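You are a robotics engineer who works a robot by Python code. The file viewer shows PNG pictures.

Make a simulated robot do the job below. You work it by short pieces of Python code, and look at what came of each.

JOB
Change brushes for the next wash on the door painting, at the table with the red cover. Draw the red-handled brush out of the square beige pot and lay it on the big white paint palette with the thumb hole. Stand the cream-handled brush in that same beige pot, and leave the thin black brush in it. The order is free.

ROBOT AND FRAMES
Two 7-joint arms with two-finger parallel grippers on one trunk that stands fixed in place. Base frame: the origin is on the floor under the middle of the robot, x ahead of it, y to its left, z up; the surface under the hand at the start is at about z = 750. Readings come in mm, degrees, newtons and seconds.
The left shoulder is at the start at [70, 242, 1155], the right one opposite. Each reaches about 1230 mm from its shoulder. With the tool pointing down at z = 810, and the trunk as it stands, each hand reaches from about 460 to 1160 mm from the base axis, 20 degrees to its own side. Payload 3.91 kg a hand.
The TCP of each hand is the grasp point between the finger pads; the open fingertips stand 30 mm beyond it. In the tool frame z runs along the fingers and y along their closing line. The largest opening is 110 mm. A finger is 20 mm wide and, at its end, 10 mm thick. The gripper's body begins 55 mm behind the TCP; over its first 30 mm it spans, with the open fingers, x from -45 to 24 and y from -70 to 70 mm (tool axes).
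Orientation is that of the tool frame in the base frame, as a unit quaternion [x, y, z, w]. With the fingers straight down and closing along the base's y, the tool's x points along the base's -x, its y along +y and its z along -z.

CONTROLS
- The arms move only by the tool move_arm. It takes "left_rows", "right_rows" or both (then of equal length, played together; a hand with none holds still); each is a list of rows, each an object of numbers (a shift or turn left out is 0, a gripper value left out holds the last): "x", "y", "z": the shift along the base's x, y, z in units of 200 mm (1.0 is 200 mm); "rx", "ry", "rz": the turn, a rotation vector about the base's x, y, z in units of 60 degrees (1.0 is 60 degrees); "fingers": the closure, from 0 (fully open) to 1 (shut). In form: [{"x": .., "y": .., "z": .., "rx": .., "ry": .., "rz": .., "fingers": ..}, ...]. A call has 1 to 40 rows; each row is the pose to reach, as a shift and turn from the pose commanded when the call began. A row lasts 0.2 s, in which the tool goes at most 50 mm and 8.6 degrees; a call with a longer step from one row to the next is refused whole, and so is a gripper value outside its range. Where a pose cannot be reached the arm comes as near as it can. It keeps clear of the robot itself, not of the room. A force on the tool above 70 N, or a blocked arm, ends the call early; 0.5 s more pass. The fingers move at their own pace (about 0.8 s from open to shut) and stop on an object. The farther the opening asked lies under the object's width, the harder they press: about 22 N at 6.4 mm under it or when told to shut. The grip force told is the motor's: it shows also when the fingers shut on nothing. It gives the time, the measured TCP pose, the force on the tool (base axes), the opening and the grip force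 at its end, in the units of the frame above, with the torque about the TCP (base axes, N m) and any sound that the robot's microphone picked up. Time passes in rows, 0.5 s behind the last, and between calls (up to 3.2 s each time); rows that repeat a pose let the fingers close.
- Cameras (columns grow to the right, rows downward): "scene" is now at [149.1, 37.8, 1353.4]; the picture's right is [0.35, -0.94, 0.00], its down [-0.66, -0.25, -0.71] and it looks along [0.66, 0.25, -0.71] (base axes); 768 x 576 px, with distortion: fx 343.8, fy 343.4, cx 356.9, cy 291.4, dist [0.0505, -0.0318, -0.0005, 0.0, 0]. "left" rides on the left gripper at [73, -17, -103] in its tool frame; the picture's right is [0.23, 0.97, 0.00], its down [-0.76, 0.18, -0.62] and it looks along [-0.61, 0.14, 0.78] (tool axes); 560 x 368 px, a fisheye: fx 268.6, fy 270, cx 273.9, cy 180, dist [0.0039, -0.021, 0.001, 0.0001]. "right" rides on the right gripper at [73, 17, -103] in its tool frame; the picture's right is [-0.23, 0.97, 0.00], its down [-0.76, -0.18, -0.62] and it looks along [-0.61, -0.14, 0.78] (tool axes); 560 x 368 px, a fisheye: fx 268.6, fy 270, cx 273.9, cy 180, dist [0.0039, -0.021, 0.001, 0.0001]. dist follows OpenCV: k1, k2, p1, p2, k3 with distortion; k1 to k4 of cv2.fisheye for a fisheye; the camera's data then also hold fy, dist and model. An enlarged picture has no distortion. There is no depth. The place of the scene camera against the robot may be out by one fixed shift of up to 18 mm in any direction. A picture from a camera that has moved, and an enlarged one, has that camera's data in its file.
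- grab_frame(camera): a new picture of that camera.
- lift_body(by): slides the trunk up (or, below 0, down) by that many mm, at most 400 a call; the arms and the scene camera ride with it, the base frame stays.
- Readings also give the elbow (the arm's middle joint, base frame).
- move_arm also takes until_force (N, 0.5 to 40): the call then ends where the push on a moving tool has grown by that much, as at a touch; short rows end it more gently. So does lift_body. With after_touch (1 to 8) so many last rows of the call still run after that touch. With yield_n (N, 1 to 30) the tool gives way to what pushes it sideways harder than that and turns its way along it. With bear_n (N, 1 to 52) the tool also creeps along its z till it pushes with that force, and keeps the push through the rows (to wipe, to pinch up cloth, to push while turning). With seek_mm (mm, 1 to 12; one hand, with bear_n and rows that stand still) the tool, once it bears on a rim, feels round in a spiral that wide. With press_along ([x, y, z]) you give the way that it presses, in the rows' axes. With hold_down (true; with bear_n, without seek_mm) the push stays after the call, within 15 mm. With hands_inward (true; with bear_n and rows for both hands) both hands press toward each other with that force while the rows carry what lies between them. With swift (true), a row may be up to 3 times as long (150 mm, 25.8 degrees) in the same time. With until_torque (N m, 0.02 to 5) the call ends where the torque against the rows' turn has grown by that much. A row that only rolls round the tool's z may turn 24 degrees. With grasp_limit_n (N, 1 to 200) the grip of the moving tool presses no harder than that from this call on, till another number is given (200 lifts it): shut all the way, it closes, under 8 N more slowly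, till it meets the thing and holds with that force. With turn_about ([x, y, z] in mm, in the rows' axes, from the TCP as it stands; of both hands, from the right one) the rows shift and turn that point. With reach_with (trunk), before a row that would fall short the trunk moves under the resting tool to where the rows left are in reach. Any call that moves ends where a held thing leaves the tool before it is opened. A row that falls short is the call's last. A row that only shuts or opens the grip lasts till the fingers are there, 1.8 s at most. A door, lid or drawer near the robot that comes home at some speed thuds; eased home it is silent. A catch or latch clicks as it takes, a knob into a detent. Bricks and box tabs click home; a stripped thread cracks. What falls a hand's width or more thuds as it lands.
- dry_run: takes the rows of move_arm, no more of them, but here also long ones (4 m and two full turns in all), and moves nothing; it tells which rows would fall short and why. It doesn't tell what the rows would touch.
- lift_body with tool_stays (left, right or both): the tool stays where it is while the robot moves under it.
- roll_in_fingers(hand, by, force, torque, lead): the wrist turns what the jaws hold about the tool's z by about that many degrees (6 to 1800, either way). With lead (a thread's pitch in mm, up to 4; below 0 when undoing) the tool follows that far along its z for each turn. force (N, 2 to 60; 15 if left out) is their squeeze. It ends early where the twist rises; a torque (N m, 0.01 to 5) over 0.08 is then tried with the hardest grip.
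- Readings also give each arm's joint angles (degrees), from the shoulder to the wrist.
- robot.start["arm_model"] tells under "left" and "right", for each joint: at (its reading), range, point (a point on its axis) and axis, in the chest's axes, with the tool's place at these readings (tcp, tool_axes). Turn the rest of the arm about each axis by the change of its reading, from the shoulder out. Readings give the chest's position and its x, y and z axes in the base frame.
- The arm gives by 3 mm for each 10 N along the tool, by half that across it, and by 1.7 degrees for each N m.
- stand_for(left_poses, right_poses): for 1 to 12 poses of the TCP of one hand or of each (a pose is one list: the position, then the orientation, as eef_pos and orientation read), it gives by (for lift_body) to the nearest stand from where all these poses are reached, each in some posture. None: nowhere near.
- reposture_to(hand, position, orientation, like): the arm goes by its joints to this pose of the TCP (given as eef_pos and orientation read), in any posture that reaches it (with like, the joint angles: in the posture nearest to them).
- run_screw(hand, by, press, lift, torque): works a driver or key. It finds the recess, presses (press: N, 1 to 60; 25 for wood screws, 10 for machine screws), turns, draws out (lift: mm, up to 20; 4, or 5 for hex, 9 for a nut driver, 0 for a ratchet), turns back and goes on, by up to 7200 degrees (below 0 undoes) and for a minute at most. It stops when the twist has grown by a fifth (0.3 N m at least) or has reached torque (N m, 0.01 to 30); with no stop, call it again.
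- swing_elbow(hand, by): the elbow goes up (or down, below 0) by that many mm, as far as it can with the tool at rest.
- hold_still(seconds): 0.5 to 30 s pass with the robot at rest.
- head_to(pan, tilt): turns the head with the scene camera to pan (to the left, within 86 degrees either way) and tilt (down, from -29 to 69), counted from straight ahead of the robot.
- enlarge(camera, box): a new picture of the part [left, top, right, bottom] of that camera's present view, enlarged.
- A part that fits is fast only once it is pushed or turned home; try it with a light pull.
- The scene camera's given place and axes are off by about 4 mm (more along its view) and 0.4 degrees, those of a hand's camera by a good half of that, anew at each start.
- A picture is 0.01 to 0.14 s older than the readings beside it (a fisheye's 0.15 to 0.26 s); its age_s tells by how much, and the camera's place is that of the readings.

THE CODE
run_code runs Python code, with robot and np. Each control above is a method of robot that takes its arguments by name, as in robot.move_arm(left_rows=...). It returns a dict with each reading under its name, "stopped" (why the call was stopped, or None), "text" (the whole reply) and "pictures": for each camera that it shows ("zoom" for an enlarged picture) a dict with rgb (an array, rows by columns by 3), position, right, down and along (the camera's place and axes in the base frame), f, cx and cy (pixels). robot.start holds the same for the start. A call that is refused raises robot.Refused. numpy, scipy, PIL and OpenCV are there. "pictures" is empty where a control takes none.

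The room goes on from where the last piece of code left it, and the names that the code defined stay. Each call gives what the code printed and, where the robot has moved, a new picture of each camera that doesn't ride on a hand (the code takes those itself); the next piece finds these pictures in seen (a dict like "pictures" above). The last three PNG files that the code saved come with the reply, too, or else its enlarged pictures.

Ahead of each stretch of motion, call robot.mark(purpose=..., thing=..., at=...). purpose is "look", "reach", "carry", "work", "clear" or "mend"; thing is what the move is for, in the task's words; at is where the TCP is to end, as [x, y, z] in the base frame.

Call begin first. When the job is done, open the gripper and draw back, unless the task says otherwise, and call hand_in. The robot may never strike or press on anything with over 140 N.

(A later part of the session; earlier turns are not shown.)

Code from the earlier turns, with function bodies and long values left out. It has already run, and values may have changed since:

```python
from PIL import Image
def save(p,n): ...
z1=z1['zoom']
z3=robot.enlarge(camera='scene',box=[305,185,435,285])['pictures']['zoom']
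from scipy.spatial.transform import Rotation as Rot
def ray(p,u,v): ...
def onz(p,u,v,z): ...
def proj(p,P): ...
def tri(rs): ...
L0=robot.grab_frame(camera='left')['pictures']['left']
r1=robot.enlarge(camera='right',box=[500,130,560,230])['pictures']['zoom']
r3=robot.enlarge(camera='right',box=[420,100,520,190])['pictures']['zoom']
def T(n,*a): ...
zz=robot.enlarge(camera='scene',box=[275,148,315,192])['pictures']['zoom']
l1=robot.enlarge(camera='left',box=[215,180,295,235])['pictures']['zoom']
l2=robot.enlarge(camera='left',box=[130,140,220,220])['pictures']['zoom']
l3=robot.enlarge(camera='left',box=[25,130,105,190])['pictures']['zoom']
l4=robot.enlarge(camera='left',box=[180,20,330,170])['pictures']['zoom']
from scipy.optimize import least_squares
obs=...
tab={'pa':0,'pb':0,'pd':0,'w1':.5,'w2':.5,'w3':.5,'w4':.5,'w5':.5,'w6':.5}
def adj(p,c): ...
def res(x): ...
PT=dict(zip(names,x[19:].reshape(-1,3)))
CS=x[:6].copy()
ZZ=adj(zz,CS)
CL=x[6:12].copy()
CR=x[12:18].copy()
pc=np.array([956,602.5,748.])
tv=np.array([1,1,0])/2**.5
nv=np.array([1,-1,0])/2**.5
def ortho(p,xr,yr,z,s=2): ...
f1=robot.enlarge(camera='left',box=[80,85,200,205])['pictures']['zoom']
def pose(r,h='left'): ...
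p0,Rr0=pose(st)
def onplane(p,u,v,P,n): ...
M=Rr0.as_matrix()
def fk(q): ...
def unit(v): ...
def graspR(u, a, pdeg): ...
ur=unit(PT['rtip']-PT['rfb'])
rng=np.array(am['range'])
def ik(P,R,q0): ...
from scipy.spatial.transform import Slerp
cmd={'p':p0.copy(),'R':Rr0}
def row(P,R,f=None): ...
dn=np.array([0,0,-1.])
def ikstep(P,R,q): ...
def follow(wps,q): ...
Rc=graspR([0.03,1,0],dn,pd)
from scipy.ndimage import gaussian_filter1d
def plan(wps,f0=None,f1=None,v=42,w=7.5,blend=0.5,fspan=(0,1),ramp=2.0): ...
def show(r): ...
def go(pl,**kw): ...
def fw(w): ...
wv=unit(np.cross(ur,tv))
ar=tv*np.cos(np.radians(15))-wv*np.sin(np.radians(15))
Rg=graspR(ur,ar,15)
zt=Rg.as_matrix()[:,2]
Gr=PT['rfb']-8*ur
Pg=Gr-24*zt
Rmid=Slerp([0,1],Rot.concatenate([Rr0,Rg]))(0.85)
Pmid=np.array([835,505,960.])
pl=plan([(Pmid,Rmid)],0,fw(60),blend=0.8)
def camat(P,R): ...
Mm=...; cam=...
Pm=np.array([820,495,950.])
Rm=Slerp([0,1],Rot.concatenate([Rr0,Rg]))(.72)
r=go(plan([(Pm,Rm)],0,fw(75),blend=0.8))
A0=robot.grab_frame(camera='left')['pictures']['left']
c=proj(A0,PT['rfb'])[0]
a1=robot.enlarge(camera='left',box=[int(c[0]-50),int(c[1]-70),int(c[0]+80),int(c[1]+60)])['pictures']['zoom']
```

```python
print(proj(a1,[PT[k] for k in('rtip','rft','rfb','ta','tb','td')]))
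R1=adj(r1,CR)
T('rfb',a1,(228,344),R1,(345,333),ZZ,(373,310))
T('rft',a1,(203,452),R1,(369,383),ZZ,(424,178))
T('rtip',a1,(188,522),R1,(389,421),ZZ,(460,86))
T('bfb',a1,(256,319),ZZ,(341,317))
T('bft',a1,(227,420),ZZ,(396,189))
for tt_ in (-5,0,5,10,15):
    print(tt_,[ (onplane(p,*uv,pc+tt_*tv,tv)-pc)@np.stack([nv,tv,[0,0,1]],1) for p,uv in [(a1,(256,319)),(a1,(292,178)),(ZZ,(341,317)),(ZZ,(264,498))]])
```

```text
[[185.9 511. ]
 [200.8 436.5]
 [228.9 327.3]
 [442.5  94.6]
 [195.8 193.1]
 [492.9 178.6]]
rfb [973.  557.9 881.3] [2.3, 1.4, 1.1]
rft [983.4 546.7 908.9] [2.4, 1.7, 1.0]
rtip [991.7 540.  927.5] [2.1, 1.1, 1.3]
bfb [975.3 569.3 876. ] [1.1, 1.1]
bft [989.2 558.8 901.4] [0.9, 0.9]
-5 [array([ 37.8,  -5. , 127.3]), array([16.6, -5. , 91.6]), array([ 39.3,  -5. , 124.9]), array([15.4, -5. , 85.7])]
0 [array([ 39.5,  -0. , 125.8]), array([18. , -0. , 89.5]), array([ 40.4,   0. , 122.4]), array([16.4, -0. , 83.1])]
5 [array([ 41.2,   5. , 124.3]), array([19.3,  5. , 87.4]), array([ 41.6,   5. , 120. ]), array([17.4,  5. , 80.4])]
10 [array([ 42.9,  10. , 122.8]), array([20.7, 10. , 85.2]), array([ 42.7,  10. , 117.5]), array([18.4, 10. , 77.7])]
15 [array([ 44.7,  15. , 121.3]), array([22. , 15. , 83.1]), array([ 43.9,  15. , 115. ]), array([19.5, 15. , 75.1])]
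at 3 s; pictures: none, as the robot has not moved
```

```python
HP={}  # hand poses for left pictures
for p_ in (l1,l2,l3,l4,f1,L0):HP[id(p_)]=(p0,Rr0)
for p_ in (a1,A0):HP[id(p_)]=pose(r)
a2=robot.enlarge(camera='left',box=[150,80,400,220])['pictures']['zoom'];HP[id(a2)]=pose(r)
Gr=np.array([974,559,880.])-8*ur;Pg=Gr-24*zt
r=go(plan([(Pg-75*zt,Rg),(Pg-40*zt,Rg,25)],fw(75),fw(40),v=35,blend=0.7))
def snap(box=None,n=None):
    p_=robot.grab_frame(camera='left')['pictures']['left'] if box is None else robot.enlarge(camera='left',box=[int(b) for b in box])['pictures']['zoom']
    HP[id(p_)]=pose(r)
    if n:save(p_,n)
    return p_
B0=snap(None,'l.png')
b1=snap([170,20,390,240],'z1.png')
save(a2,'z2.png')
```

```text
stopped None t 5.2
  left_eef_pos [922.5, 524.4, 895.0]
  left_orientation [-0.061, 0.813, 0.327, 0.478]
  left_ft_force [0.0, 1.1, -0.3]
  left_torque [-0.01, 0.04, 0.01]
  left_grip_width 39.9
  left_finger_force 0.1
  left_joint angles [-63.8, 137.7, 27.2, 96.8, 23.0, -65.7, 101.1]
  left_elbow [454.5, 593.8, 1305.6]
  chest position [11.9, 1.1, 1153.7]
  err [-1.8  0.3  0.9] [ 0.  -0.1 -0.1]
at 5 s; pictures: scene, l.png, z1.png, z2.png
```

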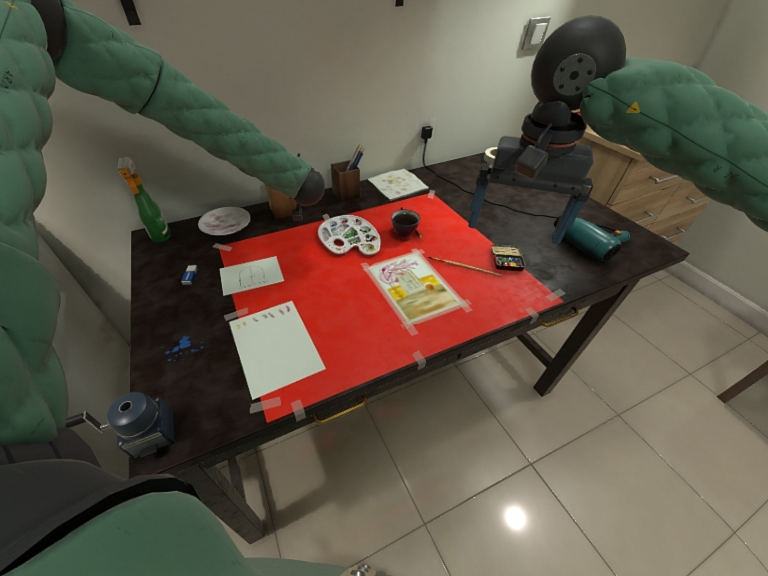

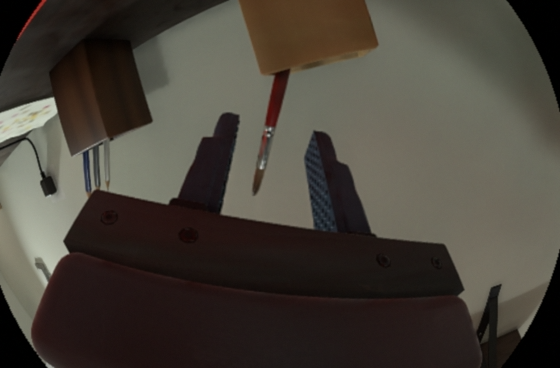

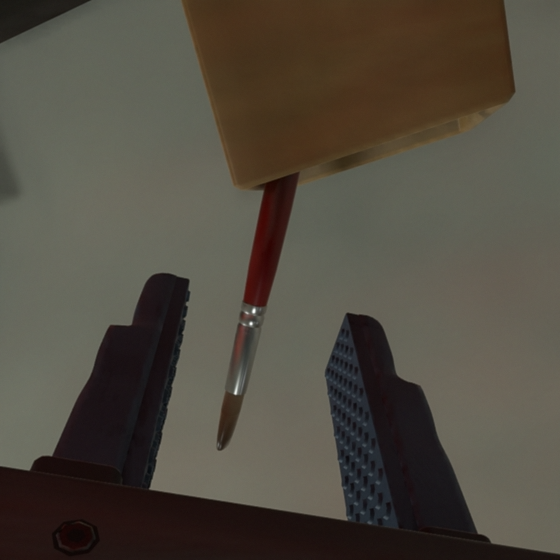

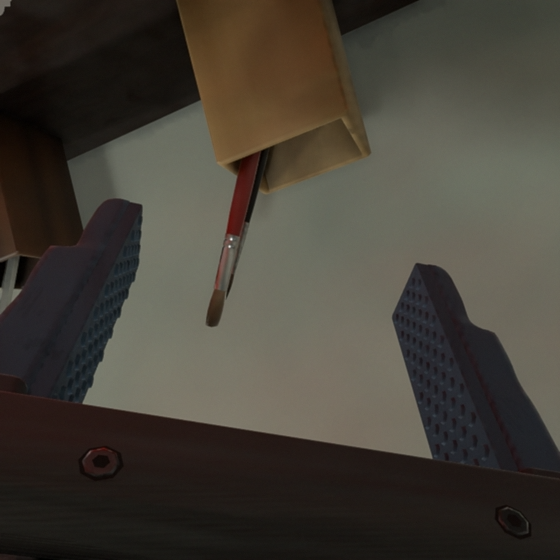

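```python
b2=snap([225,55,335,205],'z1.png')
b3=snap([280,100,360,180],'z2.png')
save(A0,'l.png')
Image.fromarray(A0['rgb'][0:110,0:340]).resize((1360,440),Image.BICUBIC).save('z3.png')
```

```text
at 5 s; pictures: z2.png, l.png, z3.png
```

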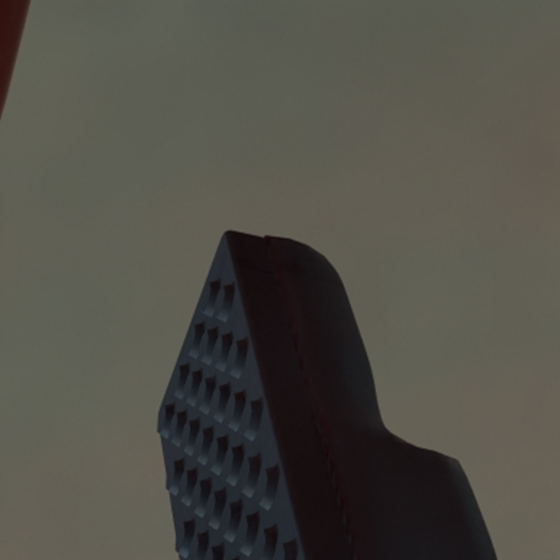

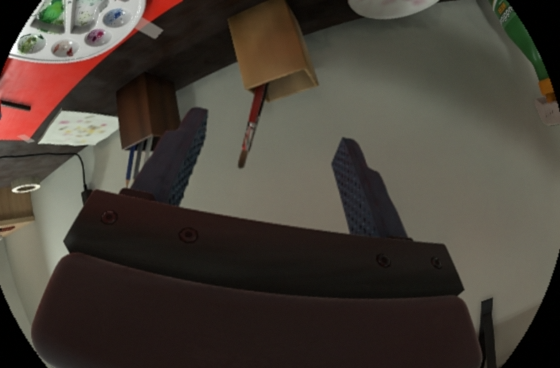

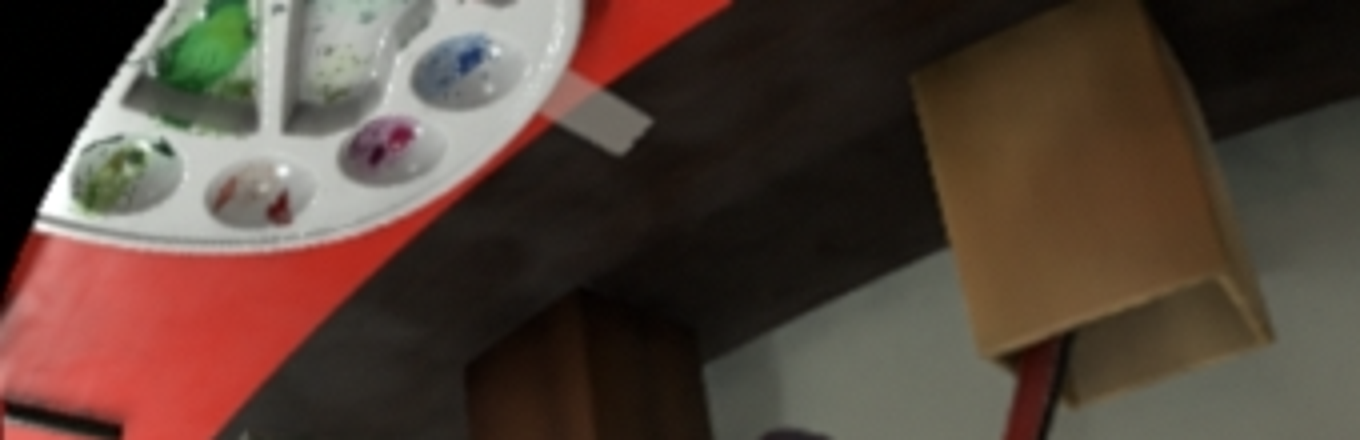

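View /workdir/runs/start0/z1.png

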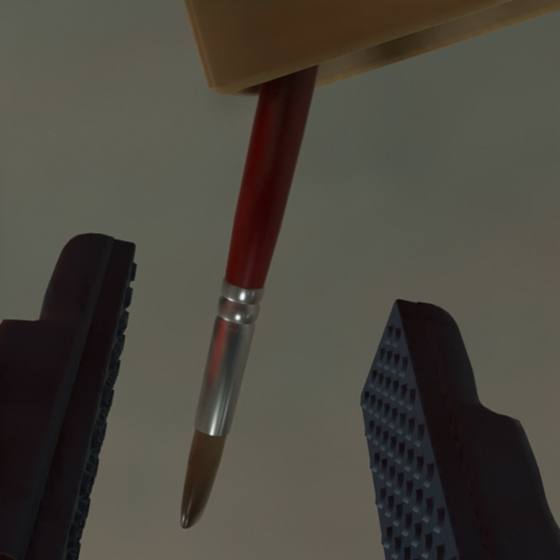

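```python
obs['rfb']=[('s',zz,(373,310)),('r',r1,(345,333)),('l',a1,(228,344)),('l',b2,(243,287))]
obs['rft']=[('s',zz,(424,177)),('r',r1,(369,383)),('l',a1,(203,452)),('l',b2,(210,433))]
obs['rtip']=[('s',zz,(459,85)),('r',r1,(388,421)),('l',a1,(188,522)),('l',b2,(186,527))]
obs['tb']=[('s',z1,(413,289)),('r',r1,(285,277)),('l',a1,(200,203)),('l',b1,(235,186))]
obs['ta']=[('s',z1,(266,319)),('r',r1,(457,192)),('l',a1,(447,108)),('l',b1,(513,96))]
obs['td']=[('s',z1,(227,254)),('r',r1,(486,248)),('l',a1,(498,185))]
obs['tc']=[('s',z1,(370,225)),('l',a1,(294,263))]
obs['pb']=obs['pb'][:3]+[('l',A0,(912/4-.4,77/4-.4))]
obs['tp1']=[('s',z3,(141,168)),('r',r3,(334,389)),('l',A0,(622/4-.4,156/4-.4))];tab['tp1']=.2
obs['tp2']=[('s',z3,(114,179)),('r',r3,(357,371)),('l',A0,(654/4-.4,120/4-.4))];tab['tp2']=.2
obs['bfb']=[('s',zz,(341,317)),('l',a1,(255,319))]
obs['bft']=[('s',zz,(396,189)),('l',a1,(227,420))]
fobs=[(f1,(473,171),1,-55),(f1,(476,278),-1,-55),(a2,(142,204),1,-37.55),(a2,(417,263),1,37.55),(a2,(393,315),-1,37.55),(b2,(135,243),1,-19.95),(b3,(227,231),1,19.95),(b3,(160,408),-1,19.95)]
def bundle():
    global PT,CS,CR,CL,ZT
    names=list(obs)
    rays={n:[(c,*ray(p,*uv),HP[id(p)][1].as_matrix() if c=='l' else np.eye(3)) for c,p,uv in obs[n]] for n in names}
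    X0=np.array([tri([r_[1:3] for r_ in rays[n]])[0] for n in names])
    fr=[]
    for p,uv,sx,y in fobs:
        o,d=ray(p,*uv);P,R=HP[id(p)];fr.append((R.inv().apply(o-P),R.inv().apply(d),sx,y))
    def res(x):
        C=dict(s=x[:6],l=x[6:12],r=x[12:18]);zt=x[18];hw,zf=x[19:21];X=x[21:].reshape(-1,3);o=[]
        RC={c:Rot.from_rotvec(np.radians(C[c][3:])).as_matrix() for c in C}
        for n,P in zip(names,X):
            for c,oo,d,Mh in rays[n]:
                d2=Mh@RC[c]@Mh.T@d;v=P-oo-Mh@C[c][:3];D=np.linalg.norm(v)
                o+=list(np.cross(v,d2)/np.hypot(0.0008*D,.4))
            if n in tab:o.append((P[2]-zt-tab[n])/0.5)
        for oo,d,sx,y in fr:
            o+=list(np.cross(np.array([sx*hw,y,zf])-oo-C['l'][:3],RC['l']@d)/.3)
        o+=list(C['s']/[10,10,10,.3,.3,.3])+list(C['l']/[2,2,2,.25,.25,.25])+list(C['r']/[2,2,2,.25,.25,.25])
        o+=[(zt-750)/5,(hw-10)/1,(zf-30)/.5]
        return np.array(o)
    sol=least_squares(res,np.r_[np.zeros(18),750,10,30,X0.ravel()]);x=sol.x
    print(sol.cost,x[:21].round(2).tolist())
    PT=dict(zip(names,x[21:].reshape(-1,3)));CS,CL,CR,ZT=x[:6],x[6:12],x[12:18],x[18]
bundle()
def adjL(p):
    Mh=HP[id(p)][1].as_matrix();return adj(p,np.r_[Mh@CL[:3],Mh@CL[3:]])
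pn,Rn=pose(r)
for n in PT:print(n,PT[n],Rn.inv().apply(PT[n]-pn))
```

```text
69.54446900029909 [-11.86, 5.83, 2.14, -0.1, 0.13, 0.23, 0.46, 1.17, 2.45, 0.46, -0.37, 0.19, 0.89, 0.12, 3.04, 0.01, -0.09, 0.08, 752.17, 9.29, 30.01]
pa [904.1 598.8 752.2] [142.4  -2.1  77.4]
pb [954.6 549.1 752.3] [104.7 -61.5  85.3]
pd [952.2 648.7 752.2] [127.3  17.  142.2]
ta [905.1 599.  850.5] [61.6 44.2 45.9]
tb [955.9 551.7 849.3] [ 25.3 -14.2  55.8]
td [955.6 649.9 849.2] [ 46.5  62.4 113.4]
rtip [991.1 538.4 929.2] [-61.8  -1.2  47.6]
rft [983.9 546.2 910.4] [-40.8  -1.   53.1]
rfb [972.6 556.8 883.2] [-10.3  -1.   60. ]
ctip [882.6 120.6 757.2] [  47.8 -363.3 -222.2]
cf [878.4  72.2 760.8] [  36.8 -397.5 -255.1]
cend [873.3 -71.6 759.3] [  10.  -508.1 -343.2]
pen [954.5 152.5 756.6] [  16.6 -368.3 -150.2]
hole [849.5 365.5 762.4] [ 113.5 -156.4 -103.9]
pink [957.8 394.4 757. ] [  66.1 -181.1   -5.3]
w1 [745.4 507.4 752.6] [207.5  -7.7 -93.7]
w2 [667.1 438.8 752.6] [ 234.8  -28.9 -191.9]
w3 [569.5 549.7 752.7] [ 310.8   97.7 -198.5]
w4 [648.6 618.4 752.6] [283.1 118.6 -99.7]
w5 [612.9 387.1 752.7] [ 252.8  -46.8 -262.4]
w6 [504.7 487.9 752.7] [ 332.3   76.2 -282.7]
tc [999.6 598.  851.9] [  9.6   5.1 114.4]
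tp1 [987.4 464.3 752.4] [  68.9 -141.    59.4]
tp2 [971.9 473.2 752.3] [  79.3 -127.7   53.2]
bfb [982.5 571.6 874.2] [-5.1  2.2 78.9]
bft [995.4 560.6 900.2] [-35.6   0.7  73.4]
at 5 s; pictures: none, as the robot has not moved
```

```python
for n,ua,ub in [('rfb',(228,344),(243,287)),('rft',(203,452),(210,433))]:
    X=T(n,adjL(a1),ua,adjL(b2),ub);print(Rn.inv().apply(X-pn))
    X=T(n,a1,ua,b2,ub);print(Rn.inv().apply(X-pn))
Pg=cmd['p']+Rg.apply([-2,-0.8,39])
robot.mark(purpose='reach',thing='red-handled brush',at=Pg.round().tolist())
r=go(plan([(Pg,Rg)],fw(40),fw(28),v=16,blend=0.6))
C0=snap(None,'l.png');c1=snap([200,30,380,230],'z1.png')
```

```text
rfb [973.5 557.3 883.3] [0.0, 0.0]
[-10.8  -0.9  60.9]
rfb [973.1 558.1 883.7] [0.6, 0.6]
[-10.7   0.1  60.9]
rft [984.9 546.6 910.5] [0.0, 0.0]
[-41.4  -1.   54. ]
rft [984.1 547.1 911.1] [0.6, 0.6]
[-41.3  -0.   53.5]
stopped None t 6.4
  left_eef_pos [954.2, 547.0, 884.5]
  left_orientation [-0.061, 0.814, 0.326, 0.476]
  left_ft_force [0.8, -0.2, -0.1]
  left_torque [-0.01, 0.02, -0.01]
  left_grip_width 28.2
  left_finger_force 0.1
  left_joint angles [-65.2, 140.4, 24.7, 90.9, 24.1, -60.7, 103.0]
  left_elbow [471.0, 573.9, 1305.3]
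  chest position [12.3, 0.8, 1154.5]
  err [-0.2  1.   2. ] [-0.1  0.2 -0.1]
at 6 s; pictures: scene, l.png, z1.png
```

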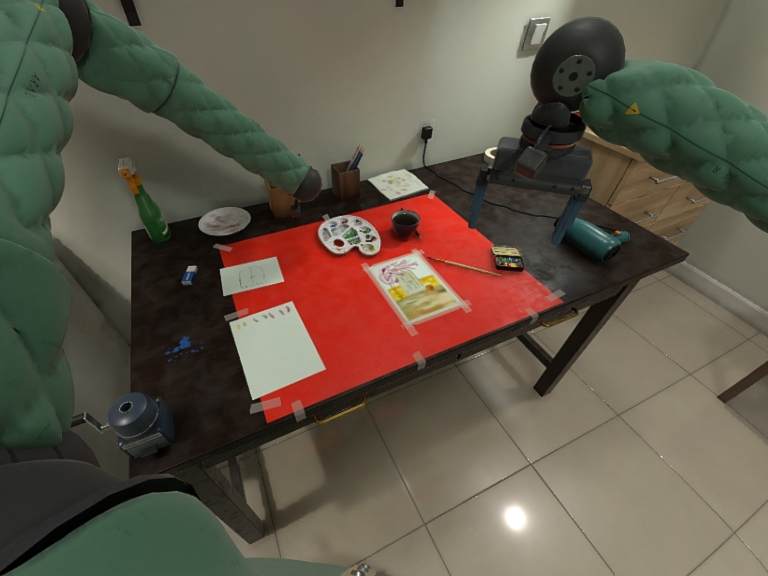

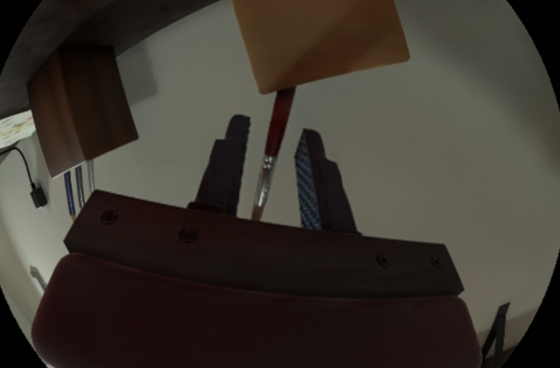

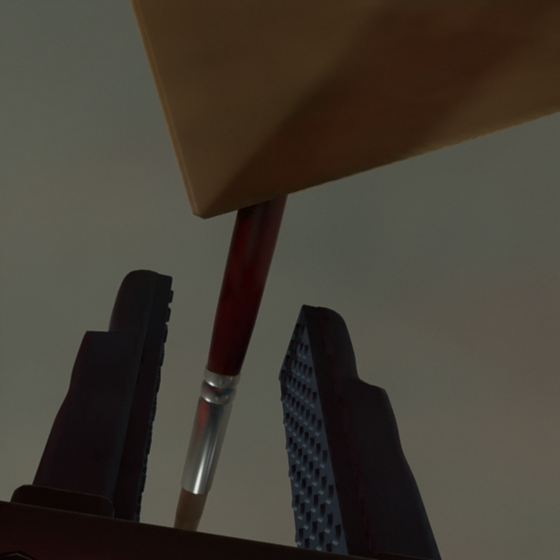

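```python
pn,Rn=pose(r)
for n,ua,ub,uc in [('rfb',(228,344),(243,287),(222,374)),('rft',(203,452),(210,433),(194,490))]:
    X=T(n,adjL(a1),ua,adjL(b2),ub,adjL(c1),uc);print(Rn.inv().apply(X-pn))
    X=T(n,adjL(b2),ub,adjL(c1),uc);print(Rn.inv().apply(X-pn))
rr=robot.enlarge(camera='right',box=[490,130,560,230])['pictures']['zoom'];save(rr,'z1.png')
```

```text
rfb [974.1 557.9 883.1] [0.3, 0.3, 0.5]
[-7.3 -0.3 21.5]
rfb [979.3 560.9 884.2] [0.2, 0.2]
[-10.3   0.4  26.8]
rft [985.7 547.2 910.5] [0.3, 0.4, 0.5]
[-38.1  -0.5  14.6]
rft [990.9 549.6 912.4] [0.2, 0.2]
[-42.    0.2  19.3]
at 6 s; pictures: z1.png
```

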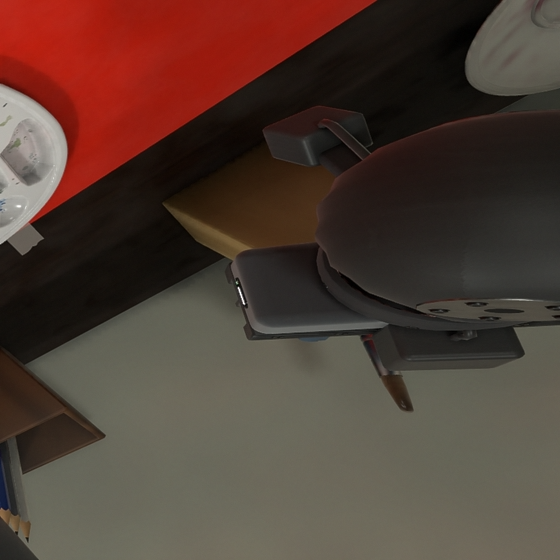

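```python
Pg=cmd['p']+Rg.apply([0,0,0.7])
r=go([(Pg,Rg,1.0)]*3,grasp_limit_n=20)
c2=snap([200,30,380,230],'z1.png')
```

```text
stopped None t 7.5
  left_eef_pos [953.9, 546.7, 884.8]
  left_orientation [-0.062, 0.814, 0.327, 0.476]
  left_ft_force [0.1, 0.0, 0.2]
  left_mean force [-0.33, 0.12, 1.14]
  left_torque [0.04, 0.06, 0.01]
  left_grip_width 7.3
  left_finger_force 21.9
  left_joint angles [-65.2, 140.4, 24.7, 90.8, 24.1, -60.6, 102.9]
  left_elbow [471.6, 575.9, 1303.9]
  chest position [12.2, 0.8, 1154.4]
  err [-1.   0.2  2.5] [-0.1  0.1  0.1]
at 8 s; pictures: scene, z1.png
```

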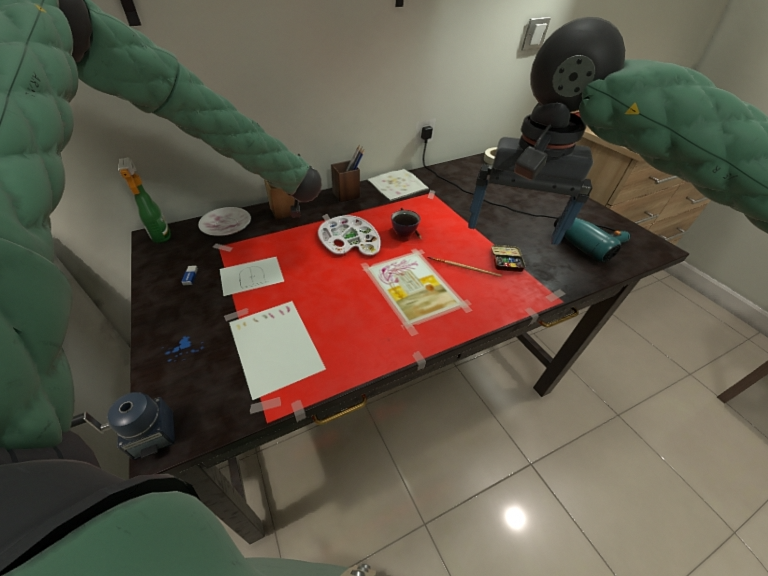

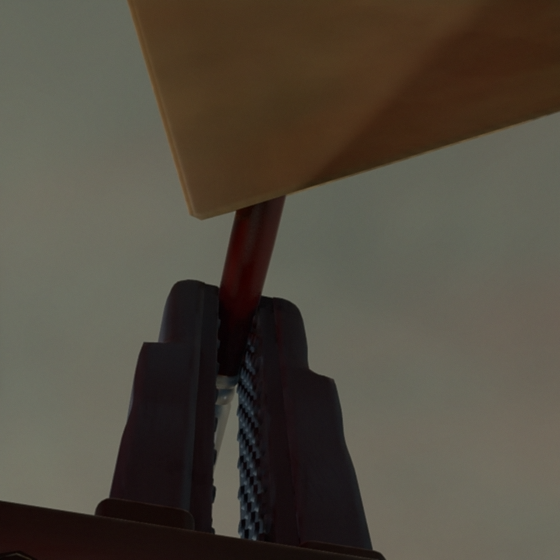

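```python
ur=unit(PT['rtip']+PT['rft']-2*PT['rfb']);print(ur)
Pgr=cmd['p'].copy();pose_grasp_red=pose(r)
print('brown pot corner',onz(adj(z1,CS),713,397,751))
P1=Pgr+ur*135+wv*6
pl=plan([(Pgr+ur*25+wv*2,Rg,14),(P1,Rg,26)],blend=0.7)
d=robot.dry_run(left_rows=[row(*a) for a in pl])['text'];print(d)
if 'every row' in d:
    robot.mark(purpose='carry',thing='red-handled brush',at=[915,390,792])
    r=go(pl)
    D0=snap(None,'l.png')
    rr=robot.enlarge(camera='right',box=[480,130,560,260])['pictures']['zoom'];save(rr,'z1.png')
    s1=robot.enlarge(camera='scene',box=[250,100,380,230])['pictures']['zoom'];save(s1,'z2.png')
```

```text
[ 0.4 -0.3  0.9]
brown pot corner [1069.8  452.6  751. ]
every row is in reach
stopped None t 9.5
  left_eef_pos [997.9, 505.3, 1003.0]
  left_orientation [-0.061, 0.812, 0.329, 0.477]
  left_ft_force [-0.1, -0.5, -0.4]
  left_torque [-0.01, 0.02, -0.02]
  left_grip_width 7.2
  left_finger_force 22.3
  left_joint angles [-59.6, 142.1, 30.4, 88.9, 33.3, -61.0, 90.9]
  left_elbow [466.2, 560.1, 1351.7]
  chest position [12.3, 0.6, 1154.0]
  err [-1.   1.8  0.5] [ 0.2 -0.   0.1]
at 10 s; pictures: scene, l.png, z1.png, z2.png
```

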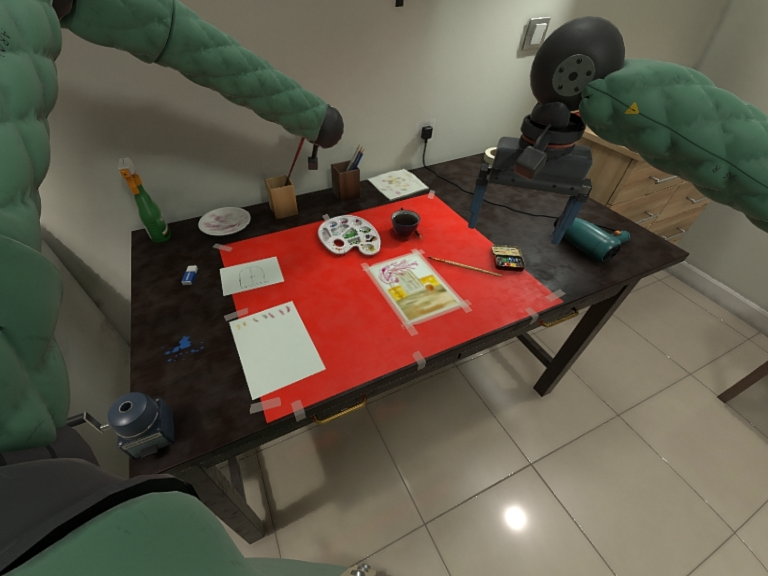

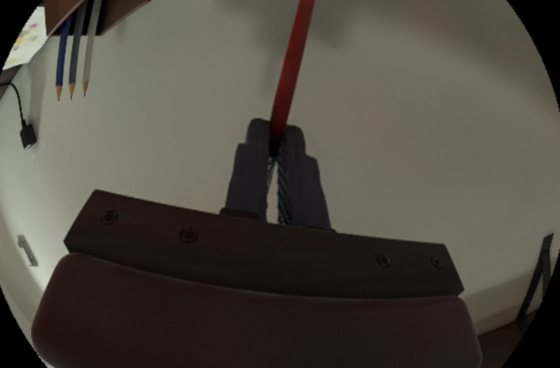

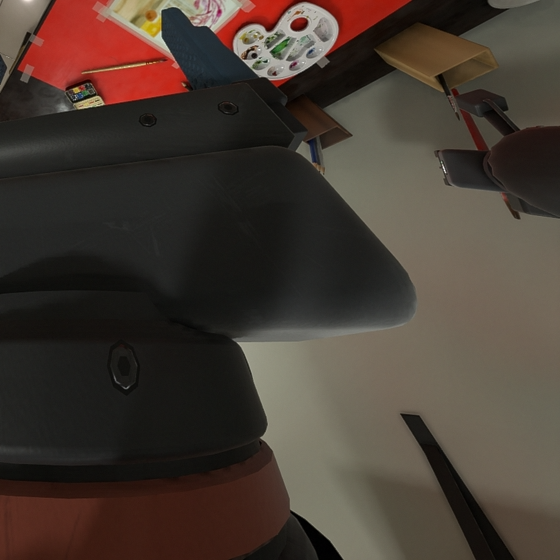

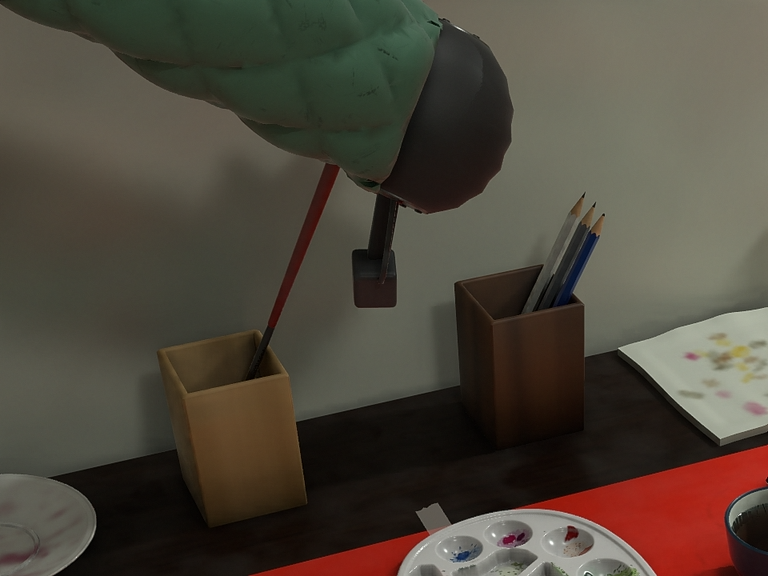

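```python
s2=robot.enlarge(camera='scene',box=[265,135,325,195])['pictures']['zoom'];save(s2,'z1.png')
pn,Rn=pose(r);Mn=Rn.as_matrix()
S1=adj(s1,CS)
ut=Rg.inv().apply(ur);rfb_t=np.array([-7.3,0,21.5]);print(ut)
for s in (120,130,140,150,160):
    P=pn+Rn.apply(rfb_t-s*ut);print(s,P,proj(S1,P),proj(adj(s2,CS),P))
Image.fromarray(ortho(adj(z3,CS),(780,1080),(130,480),762.5,2.2)).save('z2.png')
```

```text
[-1.  -0.  -0.2]
120 [975.2 558.4 897.8] [[282.3 290.1]] [[357.6 296. ]]
130 [971.6 561.9 889.1] [[276.7 304.4]] [[345.5 326.8]]
140 [968.1 565.4 880.4] [[271.2 318.6]] [[333.6 357.4]]
150 [964.6 568.8 871.8] [[265.7 332.6]] [[321.8 387.7]]
160 [961.  572.3 863.1] [[260.3 346.4]] [[310.1 417.6]]
at 10 s; pictures: z1.png, z2.png
```

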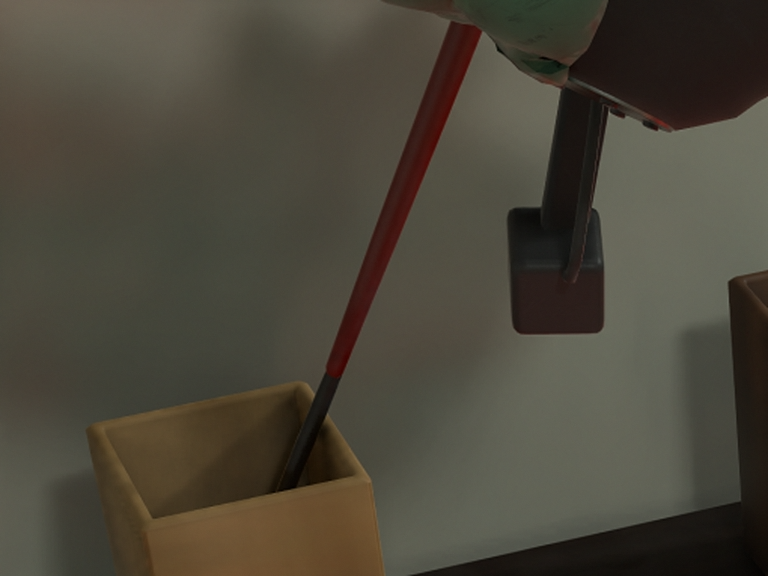

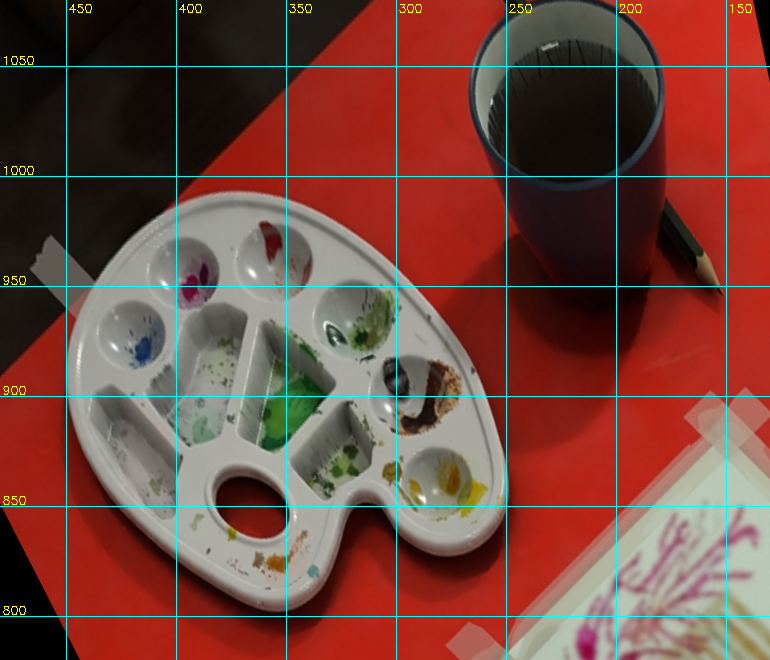

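```python
up=unit([0.32,0.947,0]);Rp=graspR(up,dn,12.7)
ut=unit([-np.cos(np.radians(12.7)),0,-np.sin(np.radians(12.7))]);end_t=rfb_t-146*ut;tip_t=rfb_t+53*ut
Pp=np.array([918,394,772.])-Rp.apply(rfb_t);print(Pp)
sl=Slerp([0,1],Rot.concatenate([Rg,Rp]))
pl=plan([(P1+[-25,-30,3],sl(.1),28),([930,420,925],sl(.7)),(Pp+[0,0,40],Rp,26)],blend=0.8)
for P,R,f in pl:print(P,P+R.apply(end_t),P+R.apply(tip_t),P+R.apply([73,-17,-103]))
print(robot.dry_run(left_rows=[row(*a) for a in pl]+[row(Pp,Rp),row(Pp+[0,0,80],Rp),row([880,70,860],Rc),row([880,70,780],Rc)])['text'])
```

```text
[917.2 391.7 794.6]
[ 991.9  495.1 1003.1] [955.  549.3 873.4] [1031.8  491.3 1047.6] [885.1 432.2 973.8]
[ 981.1  482.1 1002.7] [937.5 524.9 870.7] [1022.4  483.4 1045.9] [876.8 412.1 981.4]
[971.5 470.5 997.9] [920.2 497.9 864.7] [1014.2  478.5 1039. ] [871.3 392.4 987.8]
[965.3 463.  989.5] [907.  473.9 856.7] [1008.9  477.7 1027.6] [870.5 377.9 991.4]
[960.2 456.7 980.3] [896.2 451.1 849.9] [1004.1  477.8 1014.9] [871.5 366.3 994.3]
[955.  450.4 970.8] [886.5 427.9 844.6] [ 998.7  477.7 1001.2] [873.5 356.2 997.5]
[949.8 444.1 961.4] [878.2 404.9 841.1] [992.7 477.1 987. ] [ 876.3  347.8 1000.6]
[944.8 438.  952.1] [871.4 382.9 839.4] [986.3 475.9 972.6] [ 879.5  341.3 1003.4]
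[939.6 431.7 942.6] [865.8 361.1 839.1] [979.2 474.1 957.5] [ 883.3  336.5 1005.7]
[934.6 425.4 932.4] [861.9 340.3 839.6] [971.6 471.5 941.4] [ 887.6  333.3 1006.9]
[930.3 419.1 919.3] [860.  321.1 838.2] [964.4 468.2 922.2] [ 892.6  331.8 1004. ]
[926.7 412.6 900.9] [860.4 302.6 832.8] [957.4 463.8 897.6] [898.6 331.7 995.2]
[923.7 406.  880.1] [862.5 285.8 825.9] [950.6 458.5 870.5] [905.  333.  982.8]
[920.8 399.7 860. ] [865.7 271.4 819.5] [943.8 452.7 844.5] [910.9 335.5 969.6]
[918.5 394.5 843.5] [869.1 260.9 814.6] [938.1 447.3 823.4] [915.4 338.4 957.8]
[917.2 391.7 834.6] [871.3 255.7 812. ] [935.  444.2 812. ] [917.8 340.3 951.1]
left hand would fall short: row 15, 16, 17, 18, 19, 20 (row 15: joint 1, 2 at its end (1 is at the shoulder); short by 18.0 mm and 6.0 degrees; another posture of the arm reaches the last pose; with reach_with the robot looks for a place from which the rows are in reach)
at 10 s; pictures: scene
```

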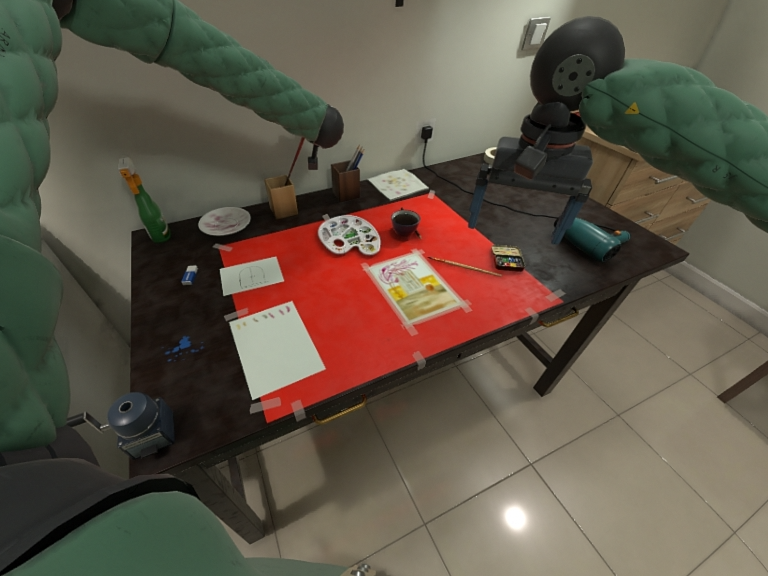

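```python
for dz in (80,120,160):
    pl2=plan([(P1+[-25,-30,3],sl(.1),28),([930,420,970],sl(.7)),(Pp+[0,0,40+dz],Rp,26)],blend=0.8)
    print(dz,robot.dry_run(left_rows=[row(*a) for a in pl2]+[row(Pp+[0,0,dz+15],Rp),row(Pp+[0,0,dz-10],Rp)])['text'])
pr0,Rrr0=pose(r,'right');print(pr0)
def rowr(P,R,f=None):
    d=(np.array(P)-pr0)/200;r_=np.degrees((R*Rrr0.inv()).as_rotvec())/60
    return dict(zip(['x','y','z','rx','ry','rz'],map(float,np.r_[d,r_])))
flip=Rot.from_rotvec([0,0,np.pi])
uc=unit(PT['ctip']-PT['cend']);uc[2]=0
for dz in (0,120,200):
  for fl in (0,1):
    Rc=graspR(uc,dn,12);Rq=graspR(ur,tv,12);Rv=graspR([0,0,1],tv,12)
    if fl:Rc=Rc*flip;Rq=Rq*flip;Rv=Rv*flip
    D=np.array([0,0,dz])
    Pc=np.array([878,62,757])-Rc.apply([0,0,26]);Gq=np.array([970,560,876]);Pq=Gq-Rq.apply([0,0,26])
    s_=Slerp([0,1],Rot.concatenate([Rc,Rq]))
    rows=[rowr(Pc+D+[0,0,60],Rc),rowr(Pc+D,Rc),rowr(Pc+D+[0,0,120],Rc)]+[rowr((Pc+[0,0,120])*(1-k)+(Pq+ur*135)*k+D,s_(k)) for k in np.linspace(.1,1,10)]+[rowr(Pq+ur*70+D,Rq),rowr(Pq+D,Rq)]
    print(dz,fl,robot.dry_run(right_rows=rows)['text'])
```

```text
80 every row is in reach
120 every row is in reach
160 every row is in reach
[ 641.2  -25.1 1062.4]
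0 0 right hand would fall short: row 1, 2, 3, 4, 5, 6, 7, 8, 9, 11, 12, 13, 14, 15 (row 1: joint 7 at its end (1 is at the shoulder); short by 102.0 mm and 27.0 degrees; another posture of the arm reaches the last pose; with reach_with the robot looks for a place from which the rows are in reach)
0 1 right hand would fall short: row 11, 12, 13, 14, 15 (row 11: the arm would meet the other arm; short by 34.0 mm and 9.0 degrees; another posture of the arm reaches the last pose; with reach_with the robot looks for a place from which the rows are in reach)
120 0 right hand would fall short: row 1, 2, 3, 4, 5, 6, 7, 8, 9, 10, 11, 12, 13, 14, 15 (row 1: joint 7 at its end (1 is at the shoulder); short by 84.0 mm and 27.0 degrees; the last pose is in reach with the trunk moved by -200.0 mm; with reach_with the robot looks for a place from which the rows are in reach)
120 1 right hand would fall short: row 10, 11, 12, 13, 14, 15 (row 10: the arm would meet the other arm; short by 47.0 mm and 12.0 degrees; the last pose is in reach with the trunk moved by -200.0 mm; with reach_with the robot looks for a place from which the rows are in reach)
200 0 right hand would fall short: row 1, 2, 3, 4, 5, 6, 7, 8, 9, 14, 15 (row 1: joint 7 at its end (1 is at the shoulder); short by 78.0 mm and 27.0 degrees; the last pose is in reach with the trunk moved by -100.0 mm; with reach_with the robot looks for a place from which the rows are in reach)
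200 1 right hand would fall short: row 15 (row 15: the arm would meet the other arm; short by 62.0 mm and 0.0 degrees; the last pose is in reach with the trunk moved by -100.0 mm; with reach_with the robot looks for a place from which the rows are in reach)
at 10 s; pictures: scene
```

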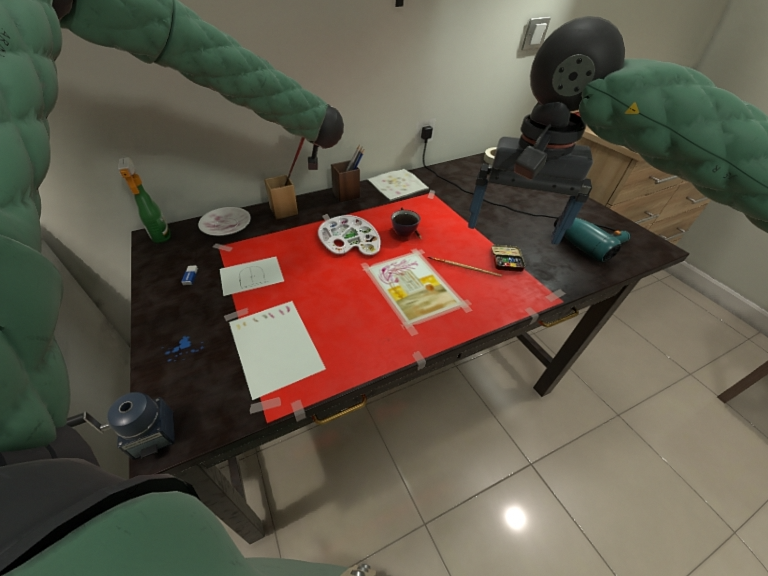

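```python
Rc=graspR(uc,dn,12);Pc=np.array([878,62,757])-Rc.apply([0,0,26])
qn=np.array(r['left_joint angles'])
rs=np.random.RandomState(0)
def sols(P,R,n=25):
    out=[]
    for i in range(n):
        q0=rs.uniform(rng[:,0],rng[:,1]);q,e,el=ik(P,R,q0)
        if e<1.5:out.append((q,el))
    return sorted(out,key=lambda a:a[1][2])
for nm,P,R in [('pal',Pp,Rp),('cream',Pc,Rc),('pot',Pgr,Rg)]:
    print(nm)
    for q,el in sols(P,R):print('  ',q,el)
for pd in (12,30,45):
  for dz in (0,100,200):
    Rc_=graspR(uc,dn,pd);Pc_=np.array([878,62,757+dz])-Rc_.apply([0,0,26])
    print(pd,dz,robot.dry_run(left_rows=[row(Pp+[0,0,100+dz],Rp),row(Pc_+[0,0,70],Rc_),row(Pc_,Rc_)])['text'])
```

```text
pal
   [  45.1   21.6  -11.1   69.5   38.4 -115.    79.1] [454.9 435.6 824. ]
   [  45.1   21.6  -11.1   69.5 -141.5  115.  -100.9] [454.9 435.8 824. ]
   [  45.8   24.4  -15.7   69.5 -136.3  113.   -98.3] [452.3 457.3 834.3]
   [  46.    24.9  -16.7   69.5   44.7 -112.6   82.1] [451.9 461.3 836.7]
   [  57.3  -13.6   49.7   69.5  -40.8 -114.1   34.7] [531.7 143.4 887.2]
   [  60.4  -15.9   56.3   69.5  -47.6 -111.3   31.5] [540.7 124.8 911.5]
   [  64.1  -18.    63.7   69.5  125.4  107.9 -151.4] [550.2 108.1 940.4]
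   [ 62.6  42.3 -60.8  69.5 -99.4  91.2 -86.7] [453.7 583.6 977. ]
   [ 65.   43.2 -65.3  69.5 -96.6  89.2 -86.4] [455.6 589.  992.3]
   [ 71.5  44.8 -77.5  69.5  90.8 -83.8  93.9] [ 461.8  598.6 1032.8]
   [  77.   -21.1   87.4   69.5  105.5   95.6 -157.4] [ 576.1   83.  1040.4]
   [ 73.3  45.  -80.6  69.5 -87.4  82.4 -86.2] [ 463.5  600.1 1043.2]
   [ 78.7 -21.2  90.3  69.5 -76.8 -94.   22.2] [ 578.7   82.8 1052.8]
   [  84.9   44.9 -101.5   69.5  -74.9   73.7  -87.6] [ 477.5  599.2 1111.2]
   [  96.2   41.5 -122.9   69.5  -60.3   64.8  -91.5] [ 496.4  578.3 1181.2]
   [ 106.5   33.3 -147.    69.5  -38.5   55.3 -100.9] [ 523.8  523.2 1257. ]
   [ 106.5   -6.   147.    69.5   53.3   61.2 -150.9] [ 597.5  206.8 1278.8]
cream
   [  39.6    0.3  -15.5   80.6   24.3 -115.   110.4] [443.3 236.1 760.9]
   [  39.6    0.3  -15.5   80.6   24.3 -115.   110.5] [443.3 236.2 760.9]
   [  39.6    0.3  -15.6   80.6 -155.7  115.   -69.5] [443.3 236.6 760.9]
   [  41.1    4.8  -21.6   80.6 -148.   112.6  -64.6] [452.1 275.2 770.6]
   [  45.    12.3  -32.7   80.6   44.6 -107.   123. ] [469.7 338.8 800.1]
   [ 61.1  25.9 -64.2  80.6  71.  -88.3 134.7] [517.5 449.4 926.8]
   [ 62.3  26.4 -66.3  80.6  72.4 -87.  135.2] [520.3 453.4 936.2]
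   [  83.4   28.6 -100.1   80.6  -85.3   66.9  -42.5] [ 559.1  470.6 1091.8]
   [ 100.6   21.4 -129.4   80.6  -61.1   49.1  -48.8] [ 580.6  413.7 1226.7]
   [ 107.    15.1 -142.3   80.6  134.7  -41.6  123.4] [ 584.5  362.9 1280.8]
   [ 108.9   12.4 -147.    80.6  141.8  -39.2  119.2] [ 584.7  340.1 1298.4]
pot
   [ 31.8   7.2  12.7  88.7 -28.3 -55.3  -5.3] [383.7 319.  718.5]
   [ 34.9  -2.4  23.8  88.7 -31.5 -49.9 -17.2] [408.6 235.4 730.7]
   [ 30.4  19.3  -0.4  88.7 -23.2 -61.1   8.5] [361.6 421.5 733.3]
   [  30.7   24.    -5.7   88.7  159.2   63.  -166.1] [355.7 459.8 747.5]
   [ 31.8  30.1 -13.   88.7 -17.5 -65.2  20.9] [350.7 507.  772.6]
   [ 32.4  32.  -15.6  88.7 -16.4 -65.8  23.2] [349.7 521.8 782.5]
   [ 53.1 -23.   58.7  88.7 148.5  33.9 125.1] [490.9  61.3 864.2]
   [ 53.1 -23.   58.7  88.7 148.5  33.9 125.1] [490.9  61.3 864.2]
   [ 53.1 -23.   58.7  88.7 148.5  33.9 125.1] [490.9  61.3 864.2]
   [ 53.1 -23.   58.7  88.7 -31.5 -33.8 -54.9] [490.9  61.3 864.2]
   [ 61.4  54.9 -71.3  88.7   2.6 -69.9  58.7] [ 374.9  665.6 1002.9]
   [ 64.   55.3 -75.1  88.7   3.6 -69.8  60.5] [ 378.   667.8 1015.7]
   [ 77.1  56.  -94.   88.7   8.2 -69.   68.9] [ 394.6  671.3 1077.8]
   [  97.9   51.6 -125.4   88.7 -164.    66.   -96.2] [ 430.2  648.3 1183.2]
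   [  97.9   51.6 -125.4   88.7 -164.    66.   -96.2] [ 430.2  648.3 1183.2]
   [  95.4  -23.   121.3   88.7   12.2  -23.8 -148.6] [ 580.9   61.3 1183.3]
   [ 109.8   43.2 -147.    88.7   22.1  -61.9   97. ] [ 465.6  598.7 1263.6]
   [ 109.8   43.2 -147.    88.7 -157.9   61.9  -83. ] [ 465.6  598.7 1263.7]
   [-66.  143.   22.6  88.7  25.4 -58.9 104.9] [ 487.2  557.4 1302.8]
   [109.7  -9.5 147.   88.7  30.  -31.8 169. ] [ 586.8  174.3 1307. ]
   [-64.3 147.   16.9  88.7  27.2 -56.9 109.7] [ 500.1  528.9 1322.4]
12 0 left hand would fall short: row 2, 3 (row 2: joint 1, 2 at its end (1 is at the shoulder); short by 248.0 mm and 14.0 degrees; another posture of the arm reaches the last pose; with reach_with the robot looks for a place from which the rows are in reach)
12 100 left hand would fall short: row 2, 3 (row 2: joint 1, 2 at its end (1 is at the shoulder); short by 142.0 mm and 7.0 degrees; another posture of the arm reaches the last pose; with reach_with the robot looks for a place from which the rows are in reach)
12 200 left hand would fall short: row 2, 3 (row 2: joint 1, 2 at its end (1 is at the shoulder); short by 95.0 mm and 5.0 degrees; another posture of the arm reaches the last pose; with reach_with the robot looks for a place from which the rows are in reach)
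30 0 left hand would fall short: row 2, 3 (row 2: joint 1, 2 at its end (1 is at the shoulder); short by 242.0 mm and 18.0 degrees; another posture of the arm reaches the last pose; with reach_with the robot looks for a place from which the rows are in reach)
30 100 left hand would fall short: row 2, 3 (row 2: joint 1, 2 at its end (1 is at the shoulder); short by 105.0 mm and 8.0 degrees; another posture of the arm reaches the last pose; with reach_with the robot looks for a place from which the rows are in reach)
30 200 left hand would fall short: row 2, 3 (row 2: joint 1, 2 at its end (1 is at the shoulder); short by 35.0 mm and 2.0 degrees; another posture of the arm reaches the last pose; with reach_with the robot looks for a place from which the rows are in reach)
45 0 left hand would fall short: row 2, 3 (row 2: joint 1, 2 at its end (1 is at the shoulder); short by 239.0 mm and 27.0 degrees; another posture of the arm reaches the last pose; with reach_with the robot looks for a place from which the rows are in reach)
45 100 left hand would fall short: row 2, 3 (row 2: joint 1, 2 at its end (1 is at the shoulder); short by 87.0 mm and 10.0 degrees; another posture of the arm reaches the last pose; with reach_with the robot looks for a place from which the rows are in reach)
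45 200 left hand would fall short: row 3 (row 3: joint 1, 2 at its end (1 is at the shoulder); short by 59.0 mm and 0.0 degrees; another posture of the arm reaches the last pose; with reach_with the robot looks for a place from which the rows are in reach)
at 10 s; pictures: scene
```

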